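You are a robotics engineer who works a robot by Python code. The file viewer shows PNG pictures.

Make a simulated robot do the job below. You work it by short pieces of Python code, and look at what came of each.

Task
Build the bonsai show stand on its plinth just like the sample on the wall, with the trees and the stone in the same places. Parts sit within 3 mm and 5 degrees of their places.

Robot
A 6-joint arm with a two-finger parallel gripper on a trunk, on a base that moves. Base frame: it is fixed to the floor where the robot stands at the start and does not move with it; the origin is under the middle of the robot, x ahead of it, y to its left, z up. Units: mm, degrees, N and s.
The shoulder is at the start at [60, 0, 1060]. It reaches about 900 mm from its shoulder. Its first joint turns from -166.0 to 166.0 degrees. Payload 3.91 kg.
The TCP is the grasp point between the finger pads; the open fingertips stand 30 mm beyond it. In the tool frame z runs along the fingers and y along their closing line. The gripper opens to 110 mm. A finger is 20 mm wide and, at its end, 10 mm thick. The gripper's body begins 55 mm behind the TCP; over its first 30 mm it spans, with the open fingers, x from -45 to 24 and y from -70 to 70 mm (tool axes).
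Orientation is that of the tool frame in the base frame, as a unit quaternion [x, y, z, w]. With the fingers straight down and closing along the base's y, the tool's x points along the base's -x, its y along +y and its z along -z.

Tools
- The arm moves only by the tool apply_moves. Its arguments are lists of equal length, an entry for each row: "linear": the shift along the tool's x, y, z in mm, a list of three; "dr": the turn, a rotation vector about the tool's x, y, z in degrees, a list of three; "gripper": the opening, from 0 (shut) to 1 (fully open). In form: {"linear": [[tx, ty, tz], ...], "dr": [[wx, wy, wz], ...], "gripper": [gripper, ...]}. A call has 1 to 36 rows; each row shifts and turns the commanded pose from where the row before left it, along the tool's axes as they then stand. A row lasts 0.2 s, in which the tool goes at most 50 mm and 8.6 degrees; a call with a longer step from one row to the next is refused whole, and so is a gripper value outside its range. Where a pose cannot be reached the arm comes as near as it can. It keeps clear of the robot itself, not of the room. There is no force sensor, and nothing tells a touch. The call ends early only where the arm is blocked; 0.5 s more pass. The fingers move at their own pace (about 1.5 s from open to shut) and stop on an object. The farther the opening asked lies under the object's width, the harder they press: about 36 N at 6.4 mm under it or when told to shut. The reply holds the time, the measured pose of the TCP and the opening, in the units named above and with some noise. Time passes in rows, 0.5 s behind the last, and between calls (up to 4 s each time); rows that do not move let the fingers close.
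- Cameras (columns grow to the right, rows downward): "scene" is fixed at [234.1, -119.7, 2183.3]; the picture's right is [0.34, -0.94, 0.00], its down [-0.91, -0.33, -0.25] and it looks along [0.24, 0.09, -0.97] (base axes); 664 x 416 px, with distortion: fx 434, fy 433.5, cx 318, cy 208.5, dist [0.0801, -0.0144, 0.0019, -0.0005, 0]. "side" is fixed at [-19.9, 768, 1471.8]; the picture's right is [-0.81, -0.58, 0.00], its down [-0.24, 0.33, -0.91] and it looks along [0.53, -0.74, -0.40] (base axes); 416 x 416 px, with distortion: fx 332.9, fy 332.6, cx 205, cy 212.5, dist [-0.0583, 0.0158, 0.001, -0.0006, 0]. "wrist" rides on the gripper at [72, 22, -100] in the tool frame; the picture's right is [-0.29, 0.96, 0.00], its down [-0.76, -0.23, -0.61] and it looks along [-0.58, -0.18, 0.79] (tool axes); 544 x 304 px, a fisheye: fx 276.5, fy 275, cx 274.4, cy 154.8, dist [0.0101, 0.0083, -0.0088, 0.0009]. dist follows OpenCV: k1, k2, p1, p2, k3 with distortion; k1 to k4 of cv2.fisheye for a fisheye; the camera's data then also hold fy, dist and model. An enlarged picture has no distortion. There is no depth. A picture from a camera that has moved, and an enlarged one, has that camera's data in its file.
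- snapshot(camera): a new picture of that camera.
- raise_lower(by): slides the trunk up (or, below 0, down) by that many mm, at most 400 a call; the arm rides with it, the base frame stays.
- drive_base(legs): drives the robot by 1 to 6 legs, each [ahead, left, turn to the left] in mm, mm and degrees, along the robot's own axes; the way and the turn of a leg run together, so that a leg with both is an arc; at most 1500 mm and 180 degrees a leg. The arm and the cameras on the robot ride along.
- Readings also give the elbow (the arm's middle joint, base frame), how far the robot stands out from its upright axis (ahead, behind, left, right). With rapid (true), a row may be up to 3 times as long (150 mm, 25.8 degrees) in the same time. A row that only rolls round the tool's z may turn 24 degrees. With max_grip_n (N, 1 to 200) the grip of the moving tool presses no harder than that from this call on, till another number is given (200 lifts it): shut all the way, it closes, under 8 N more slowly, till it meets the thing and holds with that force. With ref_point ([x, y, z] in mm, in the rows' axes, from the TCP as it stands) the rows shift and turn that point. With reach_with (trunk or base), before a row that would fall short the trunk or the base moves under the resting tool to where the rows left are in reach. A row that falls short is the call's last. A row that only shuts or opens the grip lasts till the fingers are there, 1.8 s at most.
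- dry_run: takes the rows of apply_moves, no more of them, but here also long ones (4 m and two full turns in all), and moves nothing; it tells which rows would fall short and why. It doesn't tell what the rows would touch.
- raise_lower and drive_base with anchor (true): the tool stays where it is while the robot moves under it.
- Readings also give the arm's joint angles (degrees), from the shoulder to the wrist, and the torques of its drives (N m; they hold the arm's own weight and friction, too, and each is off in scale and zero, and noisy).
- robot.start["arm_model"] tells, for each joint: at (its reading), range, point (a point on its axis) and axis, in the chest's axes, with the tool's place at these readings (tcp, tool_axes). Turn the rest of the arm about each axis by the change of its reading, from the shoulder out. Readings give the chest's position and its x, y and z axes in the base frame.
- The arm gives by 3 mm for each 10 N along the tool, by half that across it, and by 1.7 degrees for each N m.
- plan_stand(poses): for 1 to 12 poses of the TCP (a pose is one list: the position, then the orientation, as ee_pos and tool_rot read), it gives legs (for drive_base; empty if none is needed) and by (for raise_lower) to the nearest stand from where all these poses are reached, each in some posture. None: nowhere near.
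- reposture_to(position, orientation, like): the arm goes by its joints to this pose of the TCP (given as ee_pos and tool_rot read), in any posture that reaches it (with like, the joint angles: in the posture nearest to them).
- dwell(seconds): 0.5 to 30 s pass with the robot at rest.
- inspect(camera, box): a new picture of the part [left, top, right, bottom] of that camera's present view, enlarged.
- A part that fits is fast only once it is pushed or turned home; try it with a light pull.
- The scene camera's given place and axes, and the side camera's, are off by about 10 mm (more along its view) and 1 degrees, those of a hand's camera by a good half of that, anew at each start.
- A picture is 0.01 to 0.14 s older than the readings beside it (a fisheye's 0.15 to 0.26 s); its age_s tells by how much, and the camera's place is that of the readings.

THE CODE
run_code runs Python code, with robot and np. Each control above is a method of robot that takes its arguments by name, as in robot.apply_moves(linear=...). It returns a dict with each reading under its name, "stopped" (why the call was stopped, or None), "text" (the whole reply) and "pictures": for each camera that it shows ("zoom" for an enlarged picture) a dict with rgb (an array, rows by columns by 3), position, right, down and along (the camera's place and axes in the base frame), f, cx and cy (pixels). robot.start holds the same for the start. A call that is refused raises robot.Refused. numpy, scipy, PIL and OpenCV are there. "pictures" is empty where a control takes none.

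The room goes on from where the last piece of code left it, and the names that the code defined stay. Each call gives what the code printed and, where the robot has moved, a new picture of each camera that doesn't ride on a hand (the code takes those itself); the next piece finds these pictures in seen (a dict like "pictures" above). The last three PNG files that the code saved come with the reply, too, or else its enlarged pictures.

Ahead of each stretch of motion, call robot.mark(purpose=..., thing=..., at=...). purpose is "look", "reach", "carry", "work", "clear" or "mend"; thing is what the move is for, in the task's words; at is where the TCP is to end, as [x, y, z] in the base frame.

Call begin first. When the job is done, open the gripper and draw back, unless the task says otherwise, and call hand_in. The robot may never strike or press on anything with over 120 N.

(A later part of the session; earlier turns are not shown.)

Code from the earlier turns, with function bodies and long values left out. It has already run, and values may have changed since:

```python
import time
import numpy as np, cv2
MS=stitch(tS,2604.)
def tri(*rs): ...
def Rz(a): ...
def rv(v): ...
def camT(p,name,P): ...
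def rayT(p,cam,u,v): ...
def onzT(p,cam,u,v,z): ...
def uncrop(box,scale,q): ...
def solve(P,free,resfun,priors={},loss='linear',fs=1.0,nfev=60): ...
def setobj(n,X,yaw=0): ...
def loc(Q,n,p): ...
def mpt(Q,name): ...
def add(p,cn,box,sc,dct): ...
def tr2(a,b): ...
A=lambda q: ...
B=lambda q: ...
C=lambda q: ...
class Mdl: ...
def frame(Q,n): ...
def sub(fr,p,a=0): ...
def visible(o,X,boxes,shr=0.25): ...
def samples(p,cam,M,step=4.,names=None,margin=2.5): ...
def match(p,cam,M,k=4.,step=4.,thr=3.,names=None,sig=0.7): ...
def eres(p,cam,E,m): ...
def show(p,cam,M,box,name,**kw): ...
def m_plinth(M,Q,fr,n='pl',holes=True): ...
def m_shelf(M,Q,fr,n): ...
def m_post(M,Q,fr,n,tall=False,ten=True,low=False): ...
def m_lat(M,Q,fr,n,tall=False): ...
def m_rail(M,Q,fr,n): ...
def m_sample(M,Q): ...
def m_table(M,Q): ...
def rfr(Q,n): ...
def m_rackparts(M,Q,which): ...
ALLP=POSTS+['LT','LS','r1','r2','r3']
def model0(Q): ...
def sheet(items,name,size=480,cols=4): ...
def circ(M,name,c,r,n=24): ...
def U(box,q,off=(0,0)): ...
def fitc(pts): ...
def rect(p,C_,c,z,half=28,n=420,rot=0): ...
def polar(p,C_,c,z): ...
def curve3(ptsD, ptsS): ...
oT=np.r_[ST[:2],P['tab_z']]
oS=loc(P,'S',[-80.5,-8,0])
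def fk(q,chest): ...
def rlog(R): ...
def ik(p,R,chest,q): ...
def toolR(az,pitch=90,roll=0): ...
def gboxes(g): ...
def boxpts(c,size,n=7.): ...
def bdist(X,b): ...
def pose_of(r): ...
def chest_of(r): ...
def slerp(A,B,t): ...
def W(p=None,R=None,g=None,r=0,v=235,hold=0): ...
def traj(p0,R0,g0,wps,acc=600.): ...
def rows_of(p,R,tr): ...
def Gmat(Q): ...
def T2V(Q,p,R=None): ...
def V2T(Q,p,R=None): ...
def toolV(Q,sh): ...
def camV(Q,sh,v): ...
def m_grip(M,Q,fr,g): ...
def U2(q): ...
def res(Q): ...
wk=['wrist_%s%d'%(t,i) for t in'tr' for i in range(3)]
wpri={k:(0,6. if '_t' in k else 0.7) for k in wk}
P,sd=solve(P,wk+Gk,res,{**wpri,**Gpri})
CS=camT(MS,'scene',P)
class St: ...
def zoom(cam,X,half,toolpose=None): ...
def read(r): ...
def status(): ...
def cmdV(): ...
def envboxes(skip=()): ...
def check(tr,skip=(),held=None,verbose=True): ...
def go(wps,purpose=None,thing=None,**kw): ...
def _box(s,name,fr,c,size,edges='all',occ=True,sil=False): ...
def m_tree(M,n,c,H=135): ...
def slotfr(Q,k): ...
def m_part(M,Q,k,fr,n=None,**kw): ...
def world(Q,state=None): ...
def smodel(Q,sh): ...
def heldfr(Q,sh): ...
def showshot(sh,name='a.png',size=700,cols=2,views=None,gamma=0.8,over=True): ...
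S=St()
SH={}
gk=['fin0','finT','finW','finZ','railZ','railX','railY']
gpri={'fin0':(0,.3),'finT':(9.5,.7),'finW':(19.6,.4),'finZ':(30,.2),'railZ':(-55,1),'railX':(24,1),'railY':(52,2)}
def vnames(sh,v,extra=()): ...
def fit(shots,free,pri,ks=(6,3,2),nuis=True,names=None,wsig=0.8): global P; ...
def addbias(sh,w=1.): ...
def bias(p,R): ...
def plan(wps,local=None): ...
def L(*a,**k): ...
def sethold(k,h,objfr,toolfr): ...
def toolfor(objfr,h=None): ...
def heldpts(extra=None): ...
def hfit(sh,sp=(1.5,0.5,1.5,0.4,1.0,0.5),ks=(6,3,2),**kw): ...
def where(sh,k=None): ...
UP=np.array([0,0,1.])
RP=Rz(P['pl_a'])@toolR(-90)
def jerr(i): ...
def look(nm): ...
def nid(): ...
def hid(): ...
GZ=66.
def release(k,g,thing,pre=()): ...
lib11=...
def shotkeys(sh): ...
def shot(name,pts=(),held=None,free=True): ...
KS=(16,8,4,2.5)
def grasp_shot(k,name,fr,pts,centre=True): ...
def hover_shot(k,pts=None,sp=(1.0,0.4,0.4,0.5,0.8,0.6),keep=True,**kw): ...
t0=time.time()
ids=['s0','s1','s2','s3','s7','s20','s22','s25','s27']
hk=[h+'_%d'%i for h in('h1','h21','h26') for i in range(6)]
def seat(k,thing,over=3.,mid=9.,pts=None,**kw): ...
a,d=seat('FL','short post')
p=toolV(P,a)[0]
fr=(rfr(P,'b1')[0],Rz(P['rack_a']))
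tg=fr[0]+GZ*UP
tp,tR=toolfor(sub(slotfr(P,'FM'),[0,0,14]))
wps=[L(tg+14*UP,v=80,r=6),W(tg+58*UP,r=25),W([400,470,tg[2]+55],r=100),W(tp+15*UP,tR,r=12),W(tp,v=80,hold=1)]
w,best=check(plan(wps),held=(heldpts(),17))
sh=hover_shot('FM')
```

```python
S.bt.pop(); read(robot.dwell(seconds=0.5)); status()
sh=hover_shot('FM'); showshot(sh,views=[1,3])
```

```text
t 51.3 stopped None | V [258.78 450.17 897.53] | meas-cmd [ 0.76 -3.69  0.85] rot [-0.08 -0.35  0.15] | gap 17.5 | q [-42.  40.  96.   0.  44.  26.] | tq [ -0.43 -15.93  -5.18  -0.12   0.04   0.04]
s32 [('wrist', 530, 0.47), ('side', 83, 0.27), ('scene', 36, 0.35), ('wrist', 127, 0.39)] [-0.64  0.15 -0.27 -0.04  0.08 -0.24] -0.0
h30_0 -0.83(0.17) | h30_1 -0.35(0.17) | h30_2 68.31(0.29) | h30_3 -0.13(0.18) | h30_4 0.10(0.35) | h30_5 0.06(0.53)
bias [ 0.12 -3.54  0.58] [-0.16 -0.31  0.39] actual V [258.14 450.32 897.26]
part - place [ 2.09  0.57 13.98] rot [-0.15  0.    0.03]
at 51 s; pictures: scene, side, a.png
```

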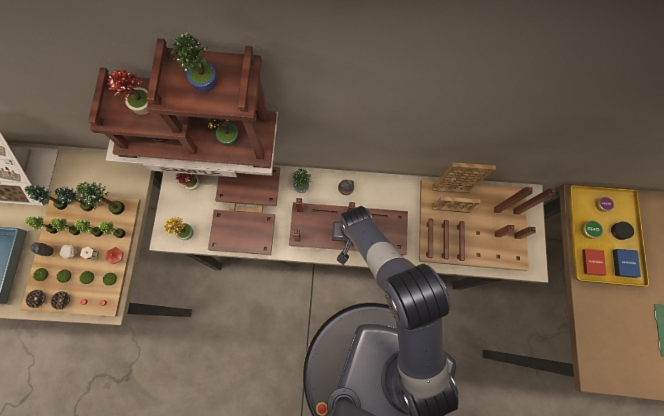

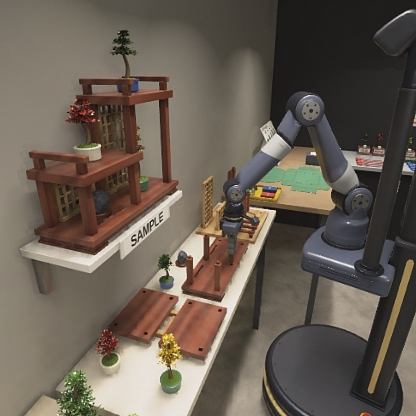

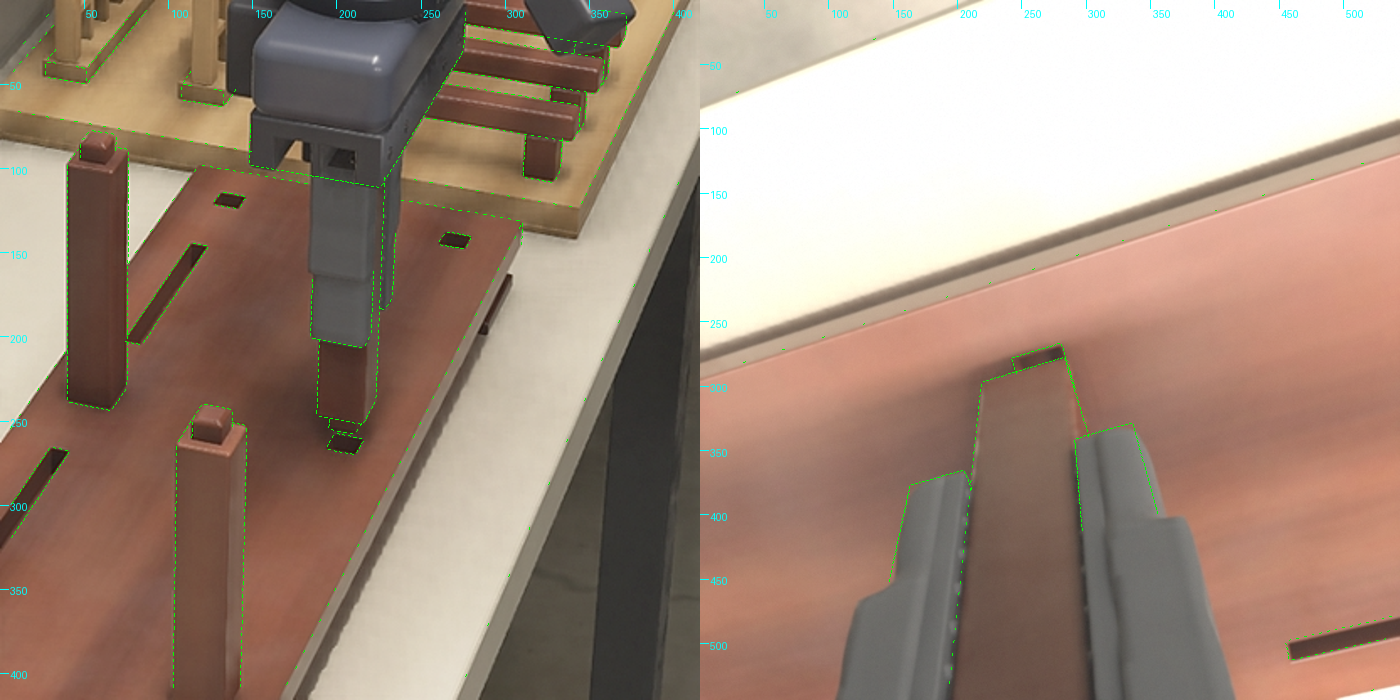

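```python
def seat(k,thing,over=3.,mid=10.,pts=None,**kw):
    tp,tR=toolfor(slotfr(P,k))
    go([L(tp+mid*UP,tR,v=30,r=1.5),L(tp-over*UP,v=25,hold=2)],'work',thing)
    a=hover_shot(k,pts,keep=False,**kw); d=toolV(P,a)[0]-tp; print('tool - seat',d); return a,d
a,d=seat('FM','short post'); assert abs(d[2])<1.5
release('FM',42,'short post')
p=toolV(P,a)[0]
def stretch(p_,box,lo=2,hi=98,mask=None):
    l,t,r,b=box; a=np.asarray(p_['rgb']).astype(float); g=a[t:b,l:r].mean(2); sat=np.ptp(a[t:b,l:r],axis=2)/(g+1); m=(sat<0.22)&(g<np.percentile(g[sat<0.22],60)*1.35)
    v0,v1=np.percentile(g[m],[lo,hi]); q=dict(p_); q['rgb']=np.clip((a-v0)/(v1-v0)*230+10,0,255).astype(np.uint8); return q
zs_=[zoom('side',oS+[0,0,30],20) for i in range(6)]; zs_[0]['rgb']=np.mean([z['rgb'] for z in zs_],0)
zt_=[zoom('side',oT+[0,0,30],20) for i in range(6)]; zt_[0]['rgb']=np.mean([z['rgb'] for z in zt_],0)
def st2(p_,v0,v1): q=dict(p_); q['rgb']=np.clip((np.asarray(p_['rgb'],float)-v0)/(v1-v0)*255,0,255).astype(np.uint8); return q
w4=SH['s7']['views'][0][0]
sheet([(st2(zs_[0],15,75),[130,125,290,285],{}),(st2(zt_[0],30,130),[160,160,256,256],{}),(st2(MS,70,160),[1520,905,1630,1015],{}),(st2(w4,60,230),[135,175,215,255],{})],'a.png',size=700,cols=2)
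```

```text
t 52.5 stopped None | V [257.09 450.43 882.73] | meas-cmd [ 1.16 -2.7   3.03] rot [ 0.26 -0.44  0.22] | gap 17.5 | q [-42.  42.  96.  -0.  42.  27.] | tq [ -1.44 -12.69  -3.62   0.31  -0.22   0.06]
s33 [('wrist', 498, 0.49), ('side', 84, 0.24), ('scene', 33, 0.33), ('wrist', 130, 0.35)] [-1.2  -0.58  0.7  -0.09  0.13 -0.17] 0.0
h30_0 -0.87(0.17) | h30_1 -0.35(0.17) | h30_2 68.24(0.26) | h30_3 -0.08(0.17) | h30_4 -0.24(0.31) | h30_5 0.08(0.54)
part - place [-0.11  0.65  0.23] rot [ 0.62 -0.09 -0.01]
tool - seat [-0.15  0.27  0.15]
t 53.3 stopped None | V [255.41 450.37 878.63] | meas-cmd [-0.51 -2.74 -1.07] rot [0.04 0.14 0.14] | gap 42.3 | q [-42.  42.  97.   0.  41.  27.] | tq [  0.15 -16.27  -4.61   0.01  -0.12  -0.01]
at 53 s; pictures: scene, side, a.png
```

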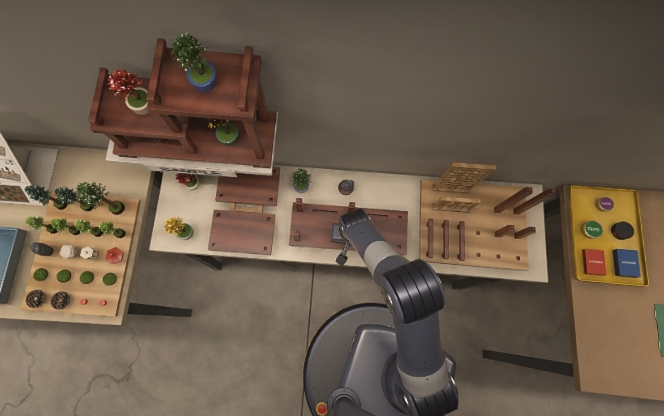

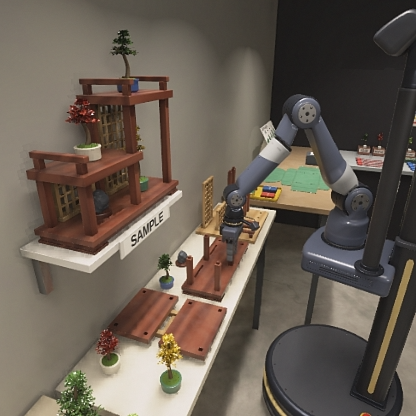

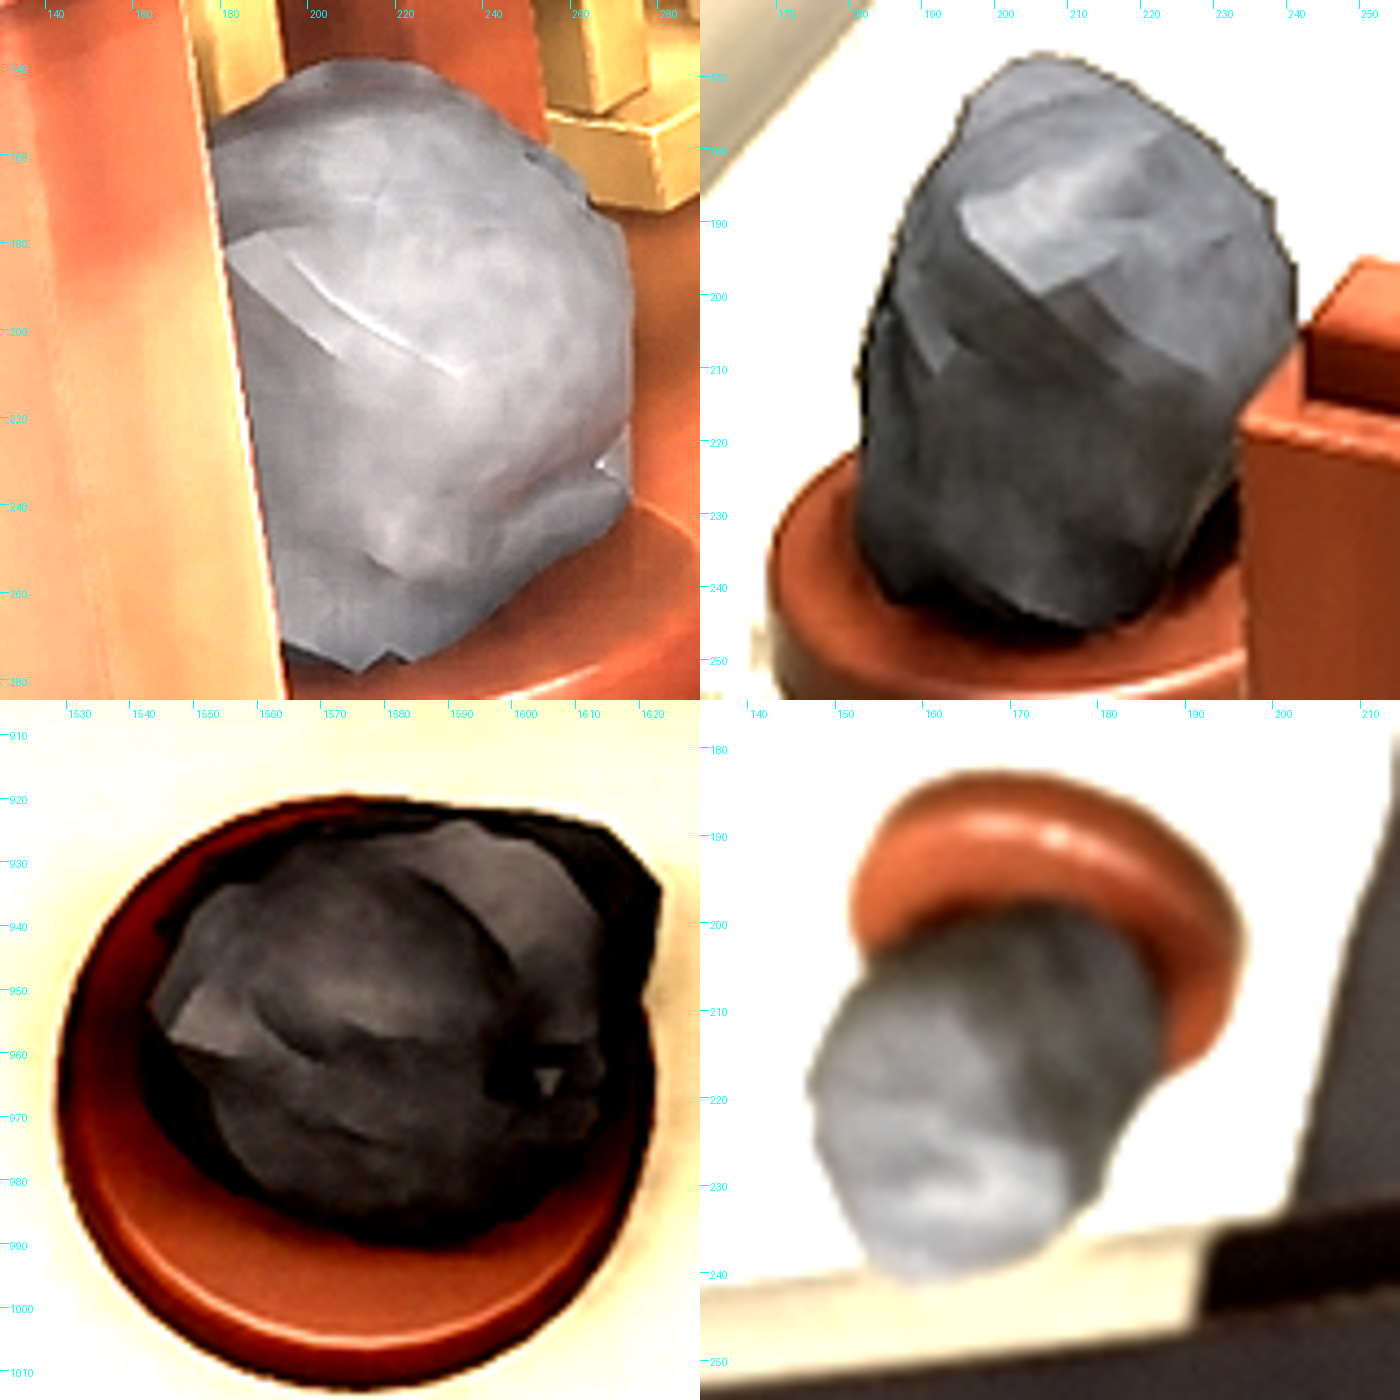

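```python
bs=[130,125,290,285]; bt=[160,160,256,256]; bm=[1520,905,1630,1015]
cs_=camT(zs_[0],'side',P); ct_=camT(zt_[0],'side',P)
feat=[((228,252),(1042,296),(168,1033)),((340,360),(1122,380),None),((462,378),(1215,388),None),((288,255),(1085,285),None),((300,228),(1122,255),(242,1056))]
for f in feat:
    out=[]
    for a in np.arange(-40,90,1.):
        o2,d2=rayT(zs_[0],cs_,*U(bs,f[0])); o1,d1=rayT(zt_[0],ct_,*U(bt,f[1],(700,0))); rs=[(o1-oT,d1),(Rz(a)@(o2-oS),Rz(a)@d2)]
        if f[2]: o3,d3=rayT(MS,CS,*U(bm,f[2],(0,700))); rs.append((o3-oT,d3))
        X,e=tri(*rs); out.append((round(e,2),a,X))
    print(sorted(out,key=lambda x:x[0])[:3])
```

```text
[(np.float64(1.2), np.float64(8.0), array([-18.79,  -8.76,  47.69])), (np.float64(1.25), np.float64(7.0), array([-18.9 ,  -8.71,  47.74])), (np.float64(1.29), np.float64(9.0), array([-18.67,  -8.8 ,  47.63]))]
[(np.float64(0.04), np.float64(3.0), array([-15.66, -13.32,  38.56])), (np.float64(0.07), np.float64(2.0), array([-16.42, -13.6 ,  38.95])), (np.float64(0.14), np.float64(4.0), array([-14.94, -13.04,  38.19]))]
[(np.float64(0.07), np.float64(1.0), array([-10.63, -19.73,  36.09])), (np.float64(0.07), np.float64(2.0), array([ -9.93, -19.51,  35.78])), (np.float64(0.2), np.float64(3.0), array([ -9.25, -19.27,  35.46]))]
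[(np.float64(0.01), np.float64(6.0), array([-13.97,  -9.31,  46.18])), (np.float64(0.06), np.float64(7.0), array([-13.42,  -9.09,  45.9 ])), (np.float64(0.09), np.float64(5.0), array([-14.54,  -9.53,  46.48]))]
[(np.float64(0.18), np.float64(13.0), array([-12.12, -11.94,  48.56])), (np.float64(0.21), np.float64(12.0), array([-12.22, -11.9 ,  48.59])), (np.float64(0.28), np.float64(14.0), array([-12.  , -11.97,  48.52]))]
at 53 s; pictures: none, as the robot has not moved
```

```python
fr=(oT,Rz(P['pl_a']+5)); Rg=Rz(-10)@RP; tg=oT+32.5*UP
wps=[L(p+[0,0,85],RP,42,r=25),W(tg+[-8,-20,160],Rg,70,r=45),W(tg+[0,0,60],r=20),W(tg,v=120,hold=1)]
w,best=check(plan(wps),skip=['stone','tab']); assert min(v[0] for v in best.values())>5
go(wps+[W(g=0)],'reach','stone')
sh=grasp_shot('ST','ST',fr,[('side',oT+[0,0,50],60),('wrist',oT+[0,0,15],80)])
showshot(sh)
tp,tR=toolfor(sub(slotfr(P,'ST'),[0,0,8]))
wps=[L(tg+70*UP,v=150,r=35),W([182,590,tg[2]+72],r=40),W(tp+34*UP,tR,r=25),W(tp,v=80,hold=3)]
w,best=check(plan(wps),held=(heldpts(),52))
```

```text
rows 13 ik 0.0 qend [-35.  70.  50.   0.  59.  30.] maxstep [ 2.  7. 11.  0.  7.  1.] near {'@FMt': (15.5, 'tip', 1), '@FM': (11.6, 'tip', 1), 'wall': (7.7, 'box', 10)}
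t 57.1 stopped None | V [241.02 643.34 815.25] | meas-cmd [-1.3  -1.32 -1.37] rot [-0.25 -0.15  0.27] | gap 50.9 | q [-35.  70.  51.   0.  59.  30.] | tq [ -1.16 -21.33  -5.95   0.12  -0.21   0.04]
s34 [('wrist', 176, 0.36), ('side', 31, 0.31), ('wrist', 84, 0.73)] [-0.92 -1.99  1.47  0.01  0.07 -0.19] 0.38

bias [-2.22 -3.3   0.1 ] [-0.32 -0.15  0.46] actual V [240.11 641.35 816.71]
in hand [ 0.19 -1.6  32.03]
rows 12 ik 0.0 qend [-48.  53.  80.   0.  47.  47.] maxstep [4. 4. 9. 0. 4. 5.] near {'@BMt': (24.7, 'rail', 4), '@FM': (23.4, 'rail', 8), '@BM': (21.5, 'fin', 4), 'tab': (8.0, 'held', 0), 'wall': (7.8, 'box', 0), 'pl': (7.5, 'held', 8)}
at 57 s; pictures: scene, side, a.png
```

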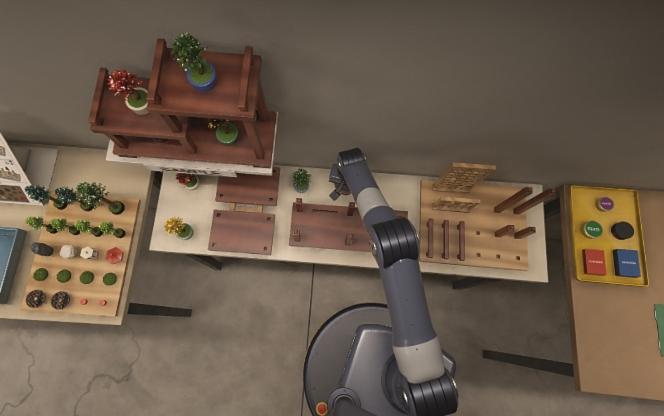

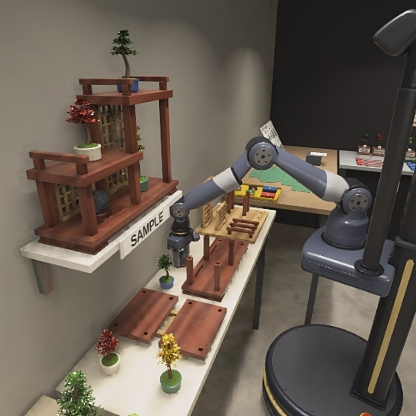

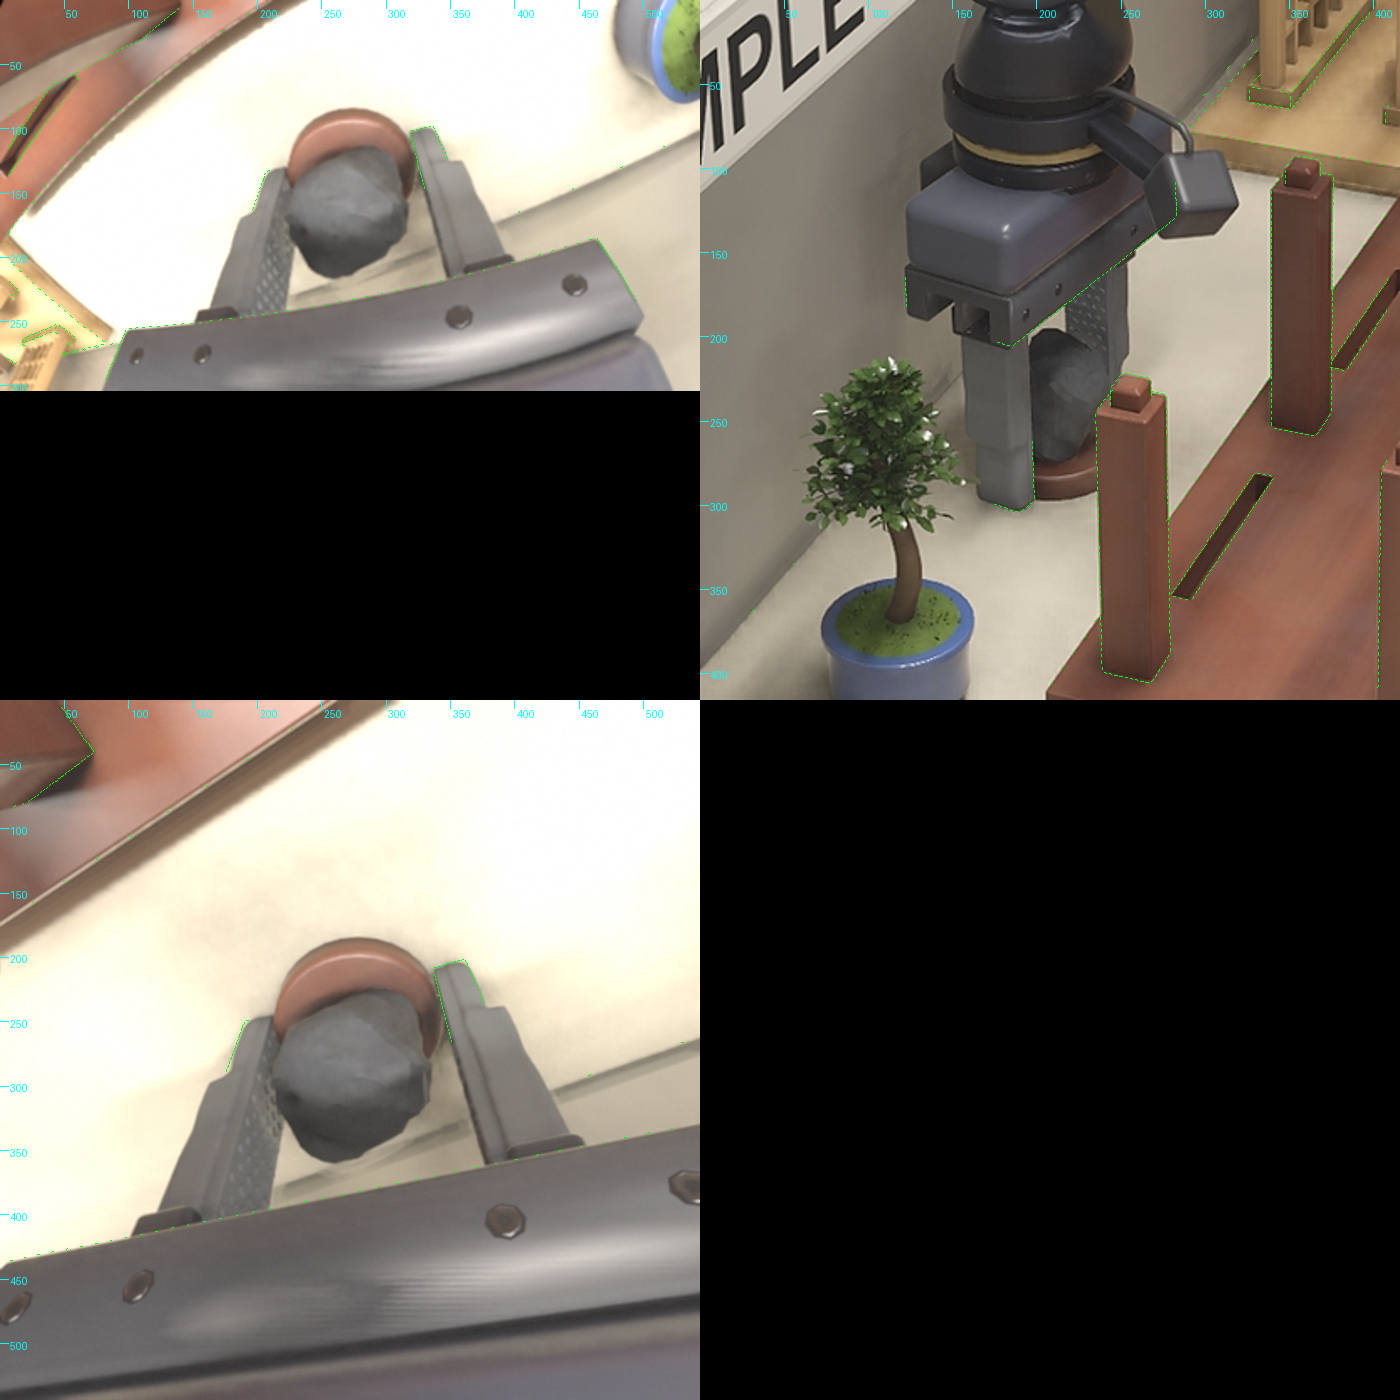

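```python
lib12=r'''
def circf(M,name,fr,z,r,n=20):
    a=np.arange(n+1)*2*np.pi/n; V=np.stack([r*np.cos(a),r*np.sin(a),0*a],1)/np.cos(np.pi/n)**0.5+[0,0,z]; V=fr[0]+V@fr[1].T
    M.E.append(np.stack([V[:-1],V[1:]],1)); M.N+=[name]*n; M.sil+=[None]*n
def cyl(M,name,fr,z0,z1,r):
    for a in(0,45,90,135): M.box(name,sub(fr,[0,0,0],a),[0,0,(z0+z1)/2],[2*r*0.924,2*r*0.383,z1-z0],None)
def m_stone(M,n,fr):
    circf(M,n,fr,0.5,25.9); cyl(M,n,fr,0,9,25.7); M.box(n,fr,[0,0,33],[38,32,48],None)
def m_tree(M,n,fr,H=135):
    if not isinstance(fr,tuple): fr=(np.array(fr,float),np.eye(3))
    circf(M,n+'rim',fr,28.3,25.8); cyl(M,n+'pot',fr,0,28,25.5); M.box(n+'crown',fr,[0,0,(H+68)/2],[56,56,H-68],None); M.box(n+'trunk',fr,[0,0,50],[14,14,40],None)
def m_part(M,Q,k,fr,n=None,**kw):
    n=n or '@'+k
    if k in('BL','FL','BM','FM','BU','FU','BR','FR'): m_post(M,Q,fr,n,k in('BR','FR'),**kw)
    elif k in('LS','LT'): m_lat(M,Q,fr,n,k=='LT')
    elif k in('lo','up'): m_shelf(M,Q,fr,n)
    elif k in('RL','RM','RR'): m_rail(M,Q,fr,n)
    elif k=='ST': m_stone(M,n,fr)
    else: m_tree(M,n,fr)
'''
open('lib12.py','w').write(lib12); exec(lib12)
go(wps,'carry','stone')
o=slotfr(P,'ST')[0]
sh=hover_shot('ST',[('side',o+[0,0,40],50),('scene',o+[0,0,20],50),('wrist',o+[0,0,5],85)],sp=(1.5,0.6,0.7,0.5,1.5,0.01)); showshot(sh)
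```

```text
t 59.6 stopped None | V [177.66 491.31 854.04] | meas-cmd [-0.4  -3.7  -0.64] rot [-0.17 -0.14  0.22] | gap 50.9 | q [-48.  53.  80.   0.  47.  47.] | tq [ -0.29 -20.25  -5.76  -0.11   0.     0.04]
s36 [('wrist', 394, 0.39), ('side', 64, 0.3), ('scene', 21, 0.24), ('wrist', 205, 0.64)] [-1.23 -0.59  0.66  0.11  0.13 -0.09] 0.13
h35_0 -2.58(0.26) | h35_1 0.18(0.28) | h35_2 31.79(0.64) | h35_3 0.02(0.50) | h35_4 0.56(1.41) | h35_5 -0.00(0.01)
bias [-1.63 -4.29  0.02] [-0.32 -0.21  0.32] actual V [176.42 490.71 854.69]
part - place [0.35 2.16 7.91] rot [-0.7   0.12 -0.05]
at 60 s; pictures: scene, side, a.png
```

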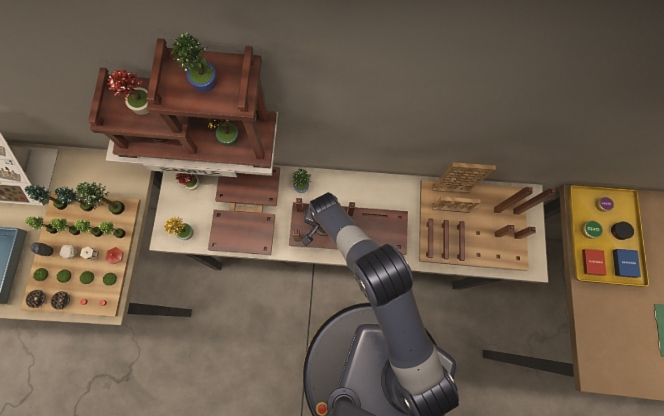

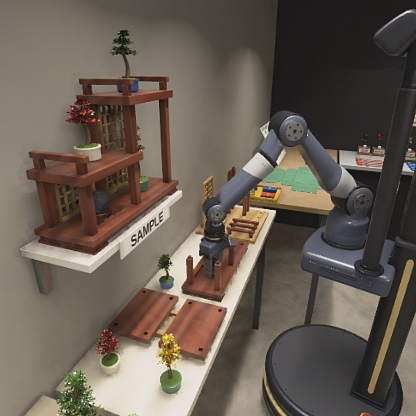

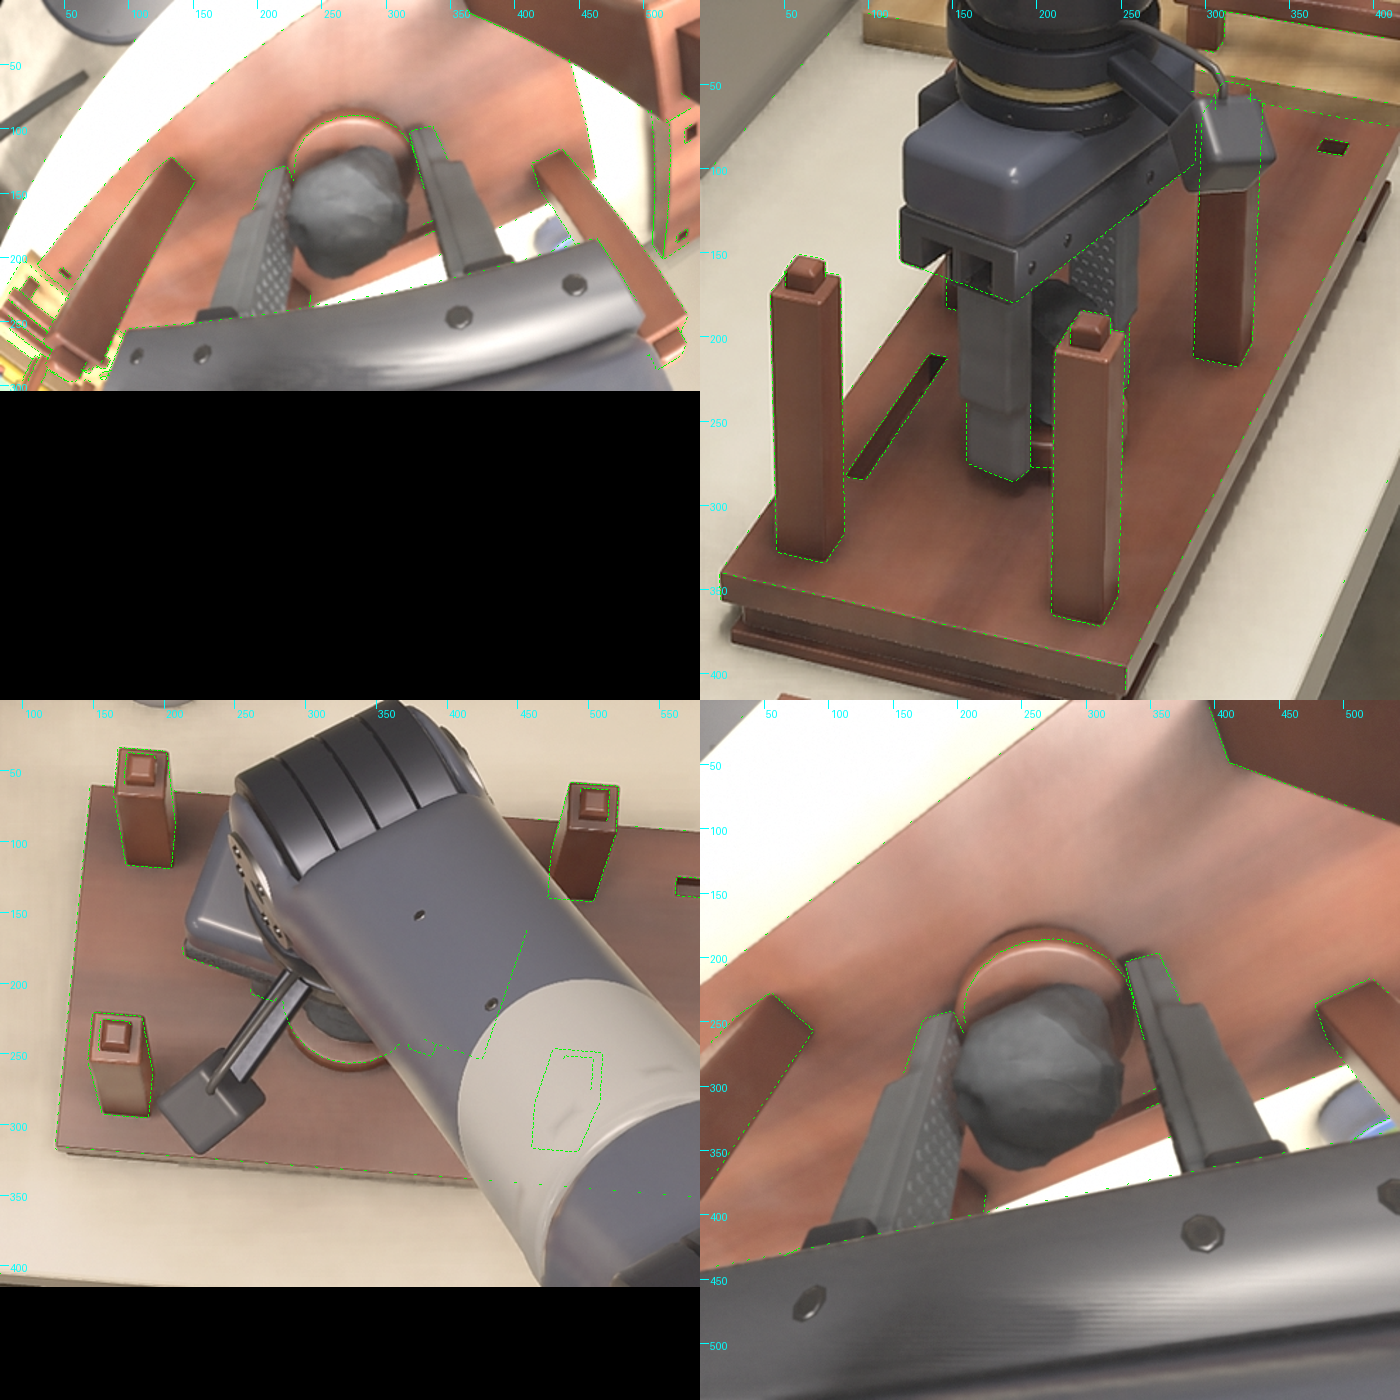

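```python
h=S.held[1]
for k,v in S.h0.items(): P[k]=v
g_=SH['s34']; g_['held']=S.held; g_['state']=sh['state']
hfit(g_,sp=(1.5,0.6,0.2,0.1,0.1,0.01),ks=(5,3)); where(sh)
showshot(sh,views=[2,3])
```

```text
s34 [('wrist', 197, 0.42), ('side', 36, 0.41), ('wrist', 106, 0.7)] [-0.64 -1.95  1.34  0.04  0.03 -0.12] 0.41
h35_0 0.82(0.22) | h35_1 -0.27(0.24) | h35_2 31.98(0.19) | h35_3 -0.00(0.10) | h35_4 0.00(0.10) | h35_5 0.00(0.01)
part - place [-0.1  -1.23  7.74] rot [-0.16 -0.01 -0.06]
at 60 s; pictures: a.png
```

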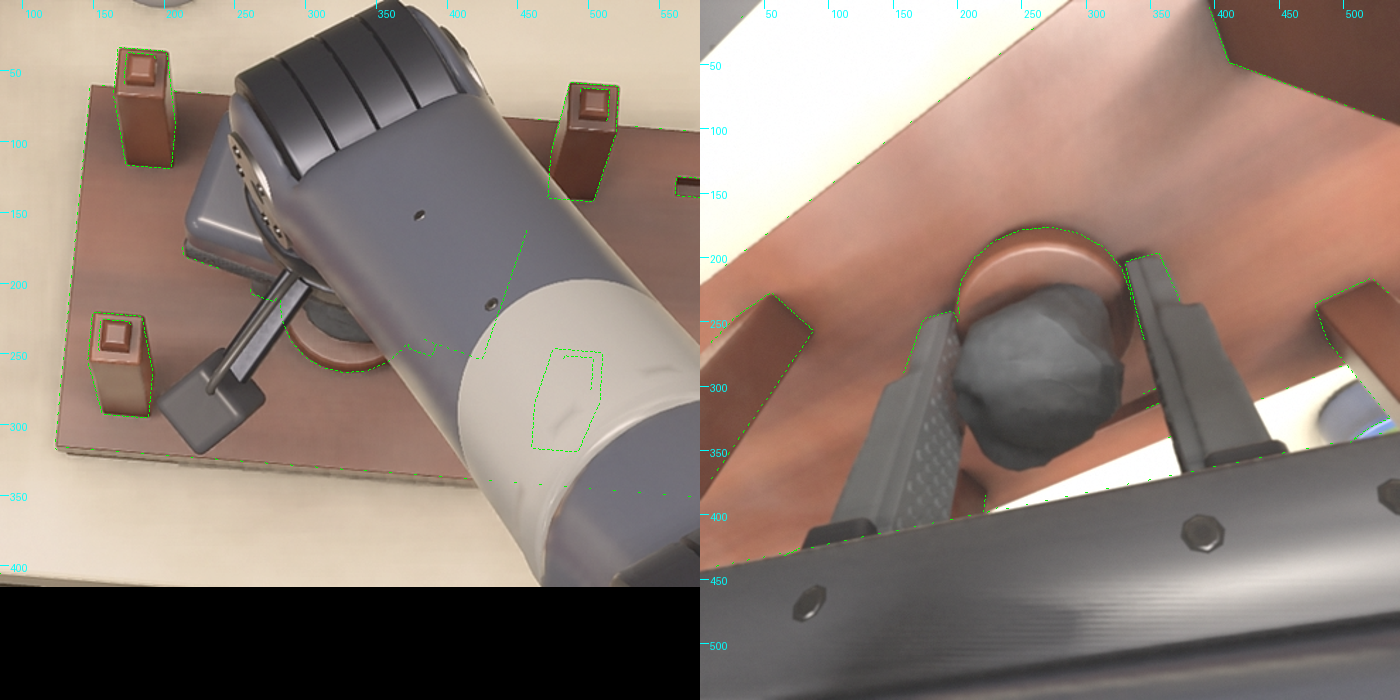

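```python
tp,tR=toolfor(slotfr(P,'ST'))
go([L(tp+3*UP,tR,v=30,r=1),L(tp-1.0*UP,v=20,hold=1)],'carry','stone')
release('ST',68,'stone')
RL_=Rz(P['pl_a'])@toolR(0)
fr=rfr(P,'LS'); TL=rv([3,0,0]); frt=(fr[0],TL@fr[1]); Rg=TL@RL_; ax=TL@UP; tg=fr[0]+87*ax
wps=[L(tp+[0,0,125],tR,68,r=40),W([400,540,985],slerp(tR,Rg,0.6),36,r=100),W(tg+75*ax+[-20,-10,0],Rg,r=30),W(tg+52*ax,v=120,hold=3)]
w,best=check(plan(wps)); assert min(v[0] for k,v in best.items() if k[0]!='@ST')>5
go(wps,'reach','small lattice')
sh=shot(nid(),[('side',fr[0]+[0,0,150],80),('scene',fr[0]+[0,0,100],60),('wrist',fr[0]+[0,0,80],70)]); fit([sh],[],{},ks=KS); addbias(sh); print(toolV(P,sh)[0]-(tg+52*ax))
showshot(sh)
```

```text
t 60.4 stopped None | V [178.13 494.49 846.33] | meas-cmd [-0.02 -1.65  0.39] rot [ 0.03 -0.24  0.13] | gap 50.9 | q [-48.  54.  80.  -0.  46.  48.] | tq [ -0.27 -19.76  -5.04  -0.08   0.12   0.04]
t 61.0 stopped None | V [176.86 493.29 845.73] | meas-cmd [-1.3  -2.85 -0.21] rot [-0.03 -0.22  0.18] | gap 67.6 | q [-48.  54.  80.  -0.  46.  48.] | tq [ -0.16 -18.83  -5.01  -0.2    0.04   0.07]
rows 21 ik 0.0 qend [  -0.   47.   73.    1.   57. -106.] maxstep [ 4.  5.  2.  0.  6. 12.] near {'@FM': (23.6, 'rail', 0), 'LT': (14.9, 'rail', 20), 'LS': (13.1, 'tip', 17), 'pl': (9.5, 'tip', 0), '@ST': (8.6, 'tip', 0)}
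t 66.0 stopped None | V [580.47 585.37 939.78] | meas-cmd [-0.91 -1.23  1.06] rot [-0.17  0.13 -0.14] | gap 35.9 | q [  -0.   46.   73.    1.   57. -105.] | tq [ -0.22 -19.36  -6.5   -0.15  -0.19   0.06]
s37 [('wrist', 382, 0.47), ('side', 56, 0.43), ('scene', 37, 0.53), ('wrist', 460, 0.48)] [-0.09 -0.42  0.42  0.11  0.21 -0.14] 0.18

bias [-1.   -1.65  1.48] [-0.06 -0.1  -0.01] actual V [580.38 584.95 940.2 ]
[-0.56  0.54  0.48]
at 66 s; pictures: scene, side, a.png
```

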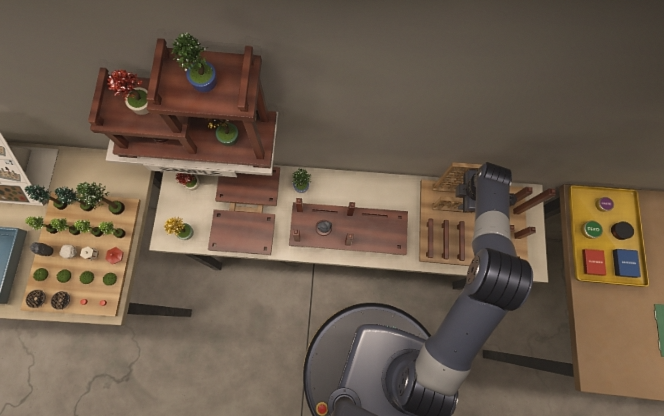

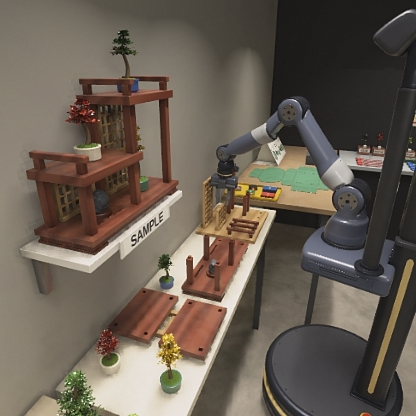

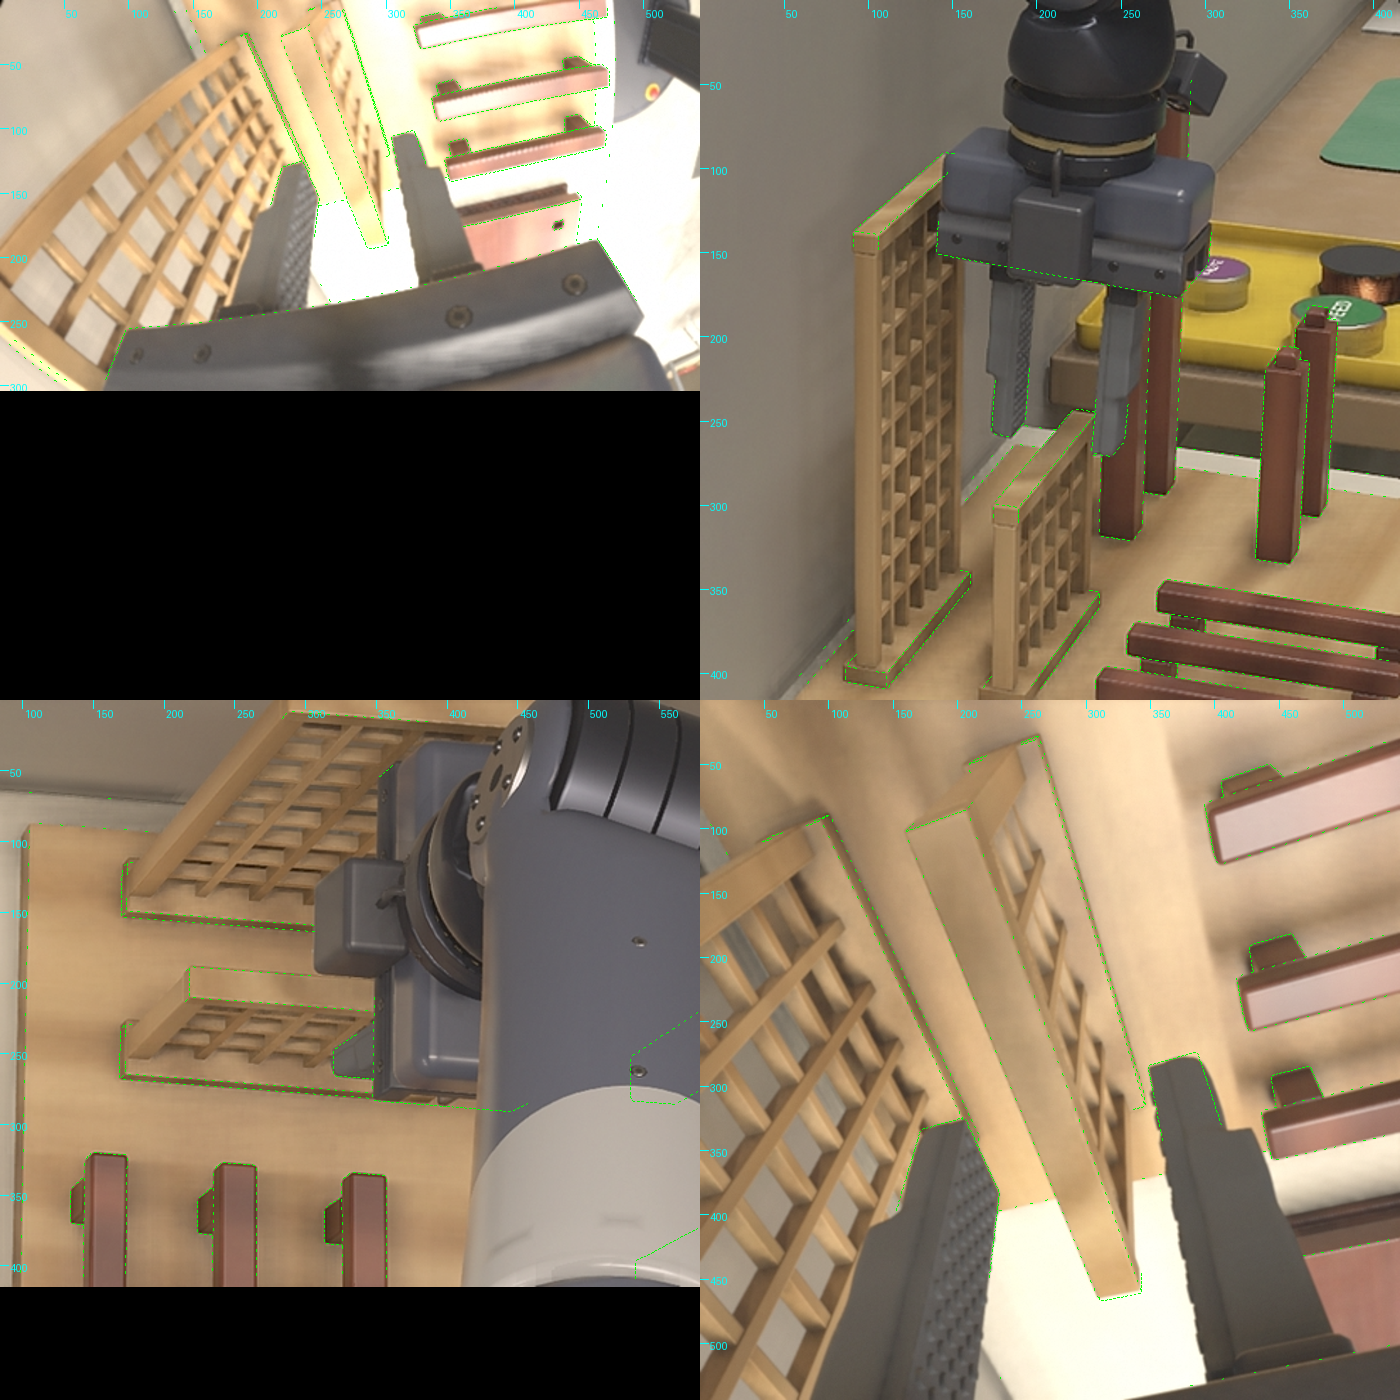

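```python
go([L(tg,Rg,v=120),W(g=0)],'reach','small lattice')
S.rack.remove('LS')
sh=shot(nid(),[('side',fr[0]+[0,0,70],70),('scene',fr[0]+[0,0,60],60),('wrist',fr[0]+[0,0,50],80)])
b,br=S.bt[-1][3:5]; sethold('LS',hid(),(fr[0]+[0,0,0.5],frt[1]),T2V(P,S.cp+b,rv(br)@S.cR)); sh['held']=S.held
hfit(sh,sp=(1.5,0.6,1.0,1.,0.5,0.5),ks=KS); print(heldfr(P,sh)[0]-fr[0],rlog(heldfr(P,sh)[1]@fr[1].T))
showshot(sh)
tp,tR=toolfor(sub(slotfr(P,'LS'),[0,0,15]))
wps=[L(tg+16*ax,v=70,r=6),W(tg+48*ax+[-10,-3,0],r=25),W([470,582,tg[2]+48],tR,r=40),W([tp[0],581,tp[2]+14],r=14),W(tp+[0,0,10],v=120,r=6),W(tp,v=60,hold=3)]
w,best=check(plan(wps),held=(heldpts(),11))
```

```text
t 67.7 stopped None | V [581.27 586.78 886.28] | meas-cmd [-0.67 -2.   -0.03] rot [-0.35  0.21  0.14] | gap 10.8 | q [  -0.   52.   74.    1.   51. -106.] | tq [ -0.21 -19.89  -6.56  -0.09  -0.06   0.03]
s38 [('wrist', 375, 0.41), ('side', 91, 0.29), ('scene', 113, 0.18), ('wrist', 354, 0.41)] [-0.88 -0.46  1.14  0.08  0.16 -0.12] 0.18
h39_0 0.77(0.20) | h39_1 -0.91(0.10) | h39_2 86.15(0.26) | h39_3 0.69(0.07) | h39_4 -0.04(0.12) | h39_5 0.02(0.09)
[-0.01 -0.27  0.51] [3.47 0.19 0.24]
rows 17 ik 0.0 qend [-45.  52.  67.   0.  61. -61.] maxstep [5. 2. 5. 0. 3. 5.] near {'tab': (20.8, 'held', 0), 'treeGcrown': (19.3, 'held', 11), '@BLt': (17.4, 'held', 12), '@BMt': (14.6, 'fin', 9), 'pl': (14.1, 'held', 13), '@BL': (13.6, 'held', 12), 'LT': (13.0, 'rail', 0), '@BM': (11.5, 'held', 13), 'rack': (4.5, 'held', 0)}
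at 68 s; pictures: scene, side, a.png
```

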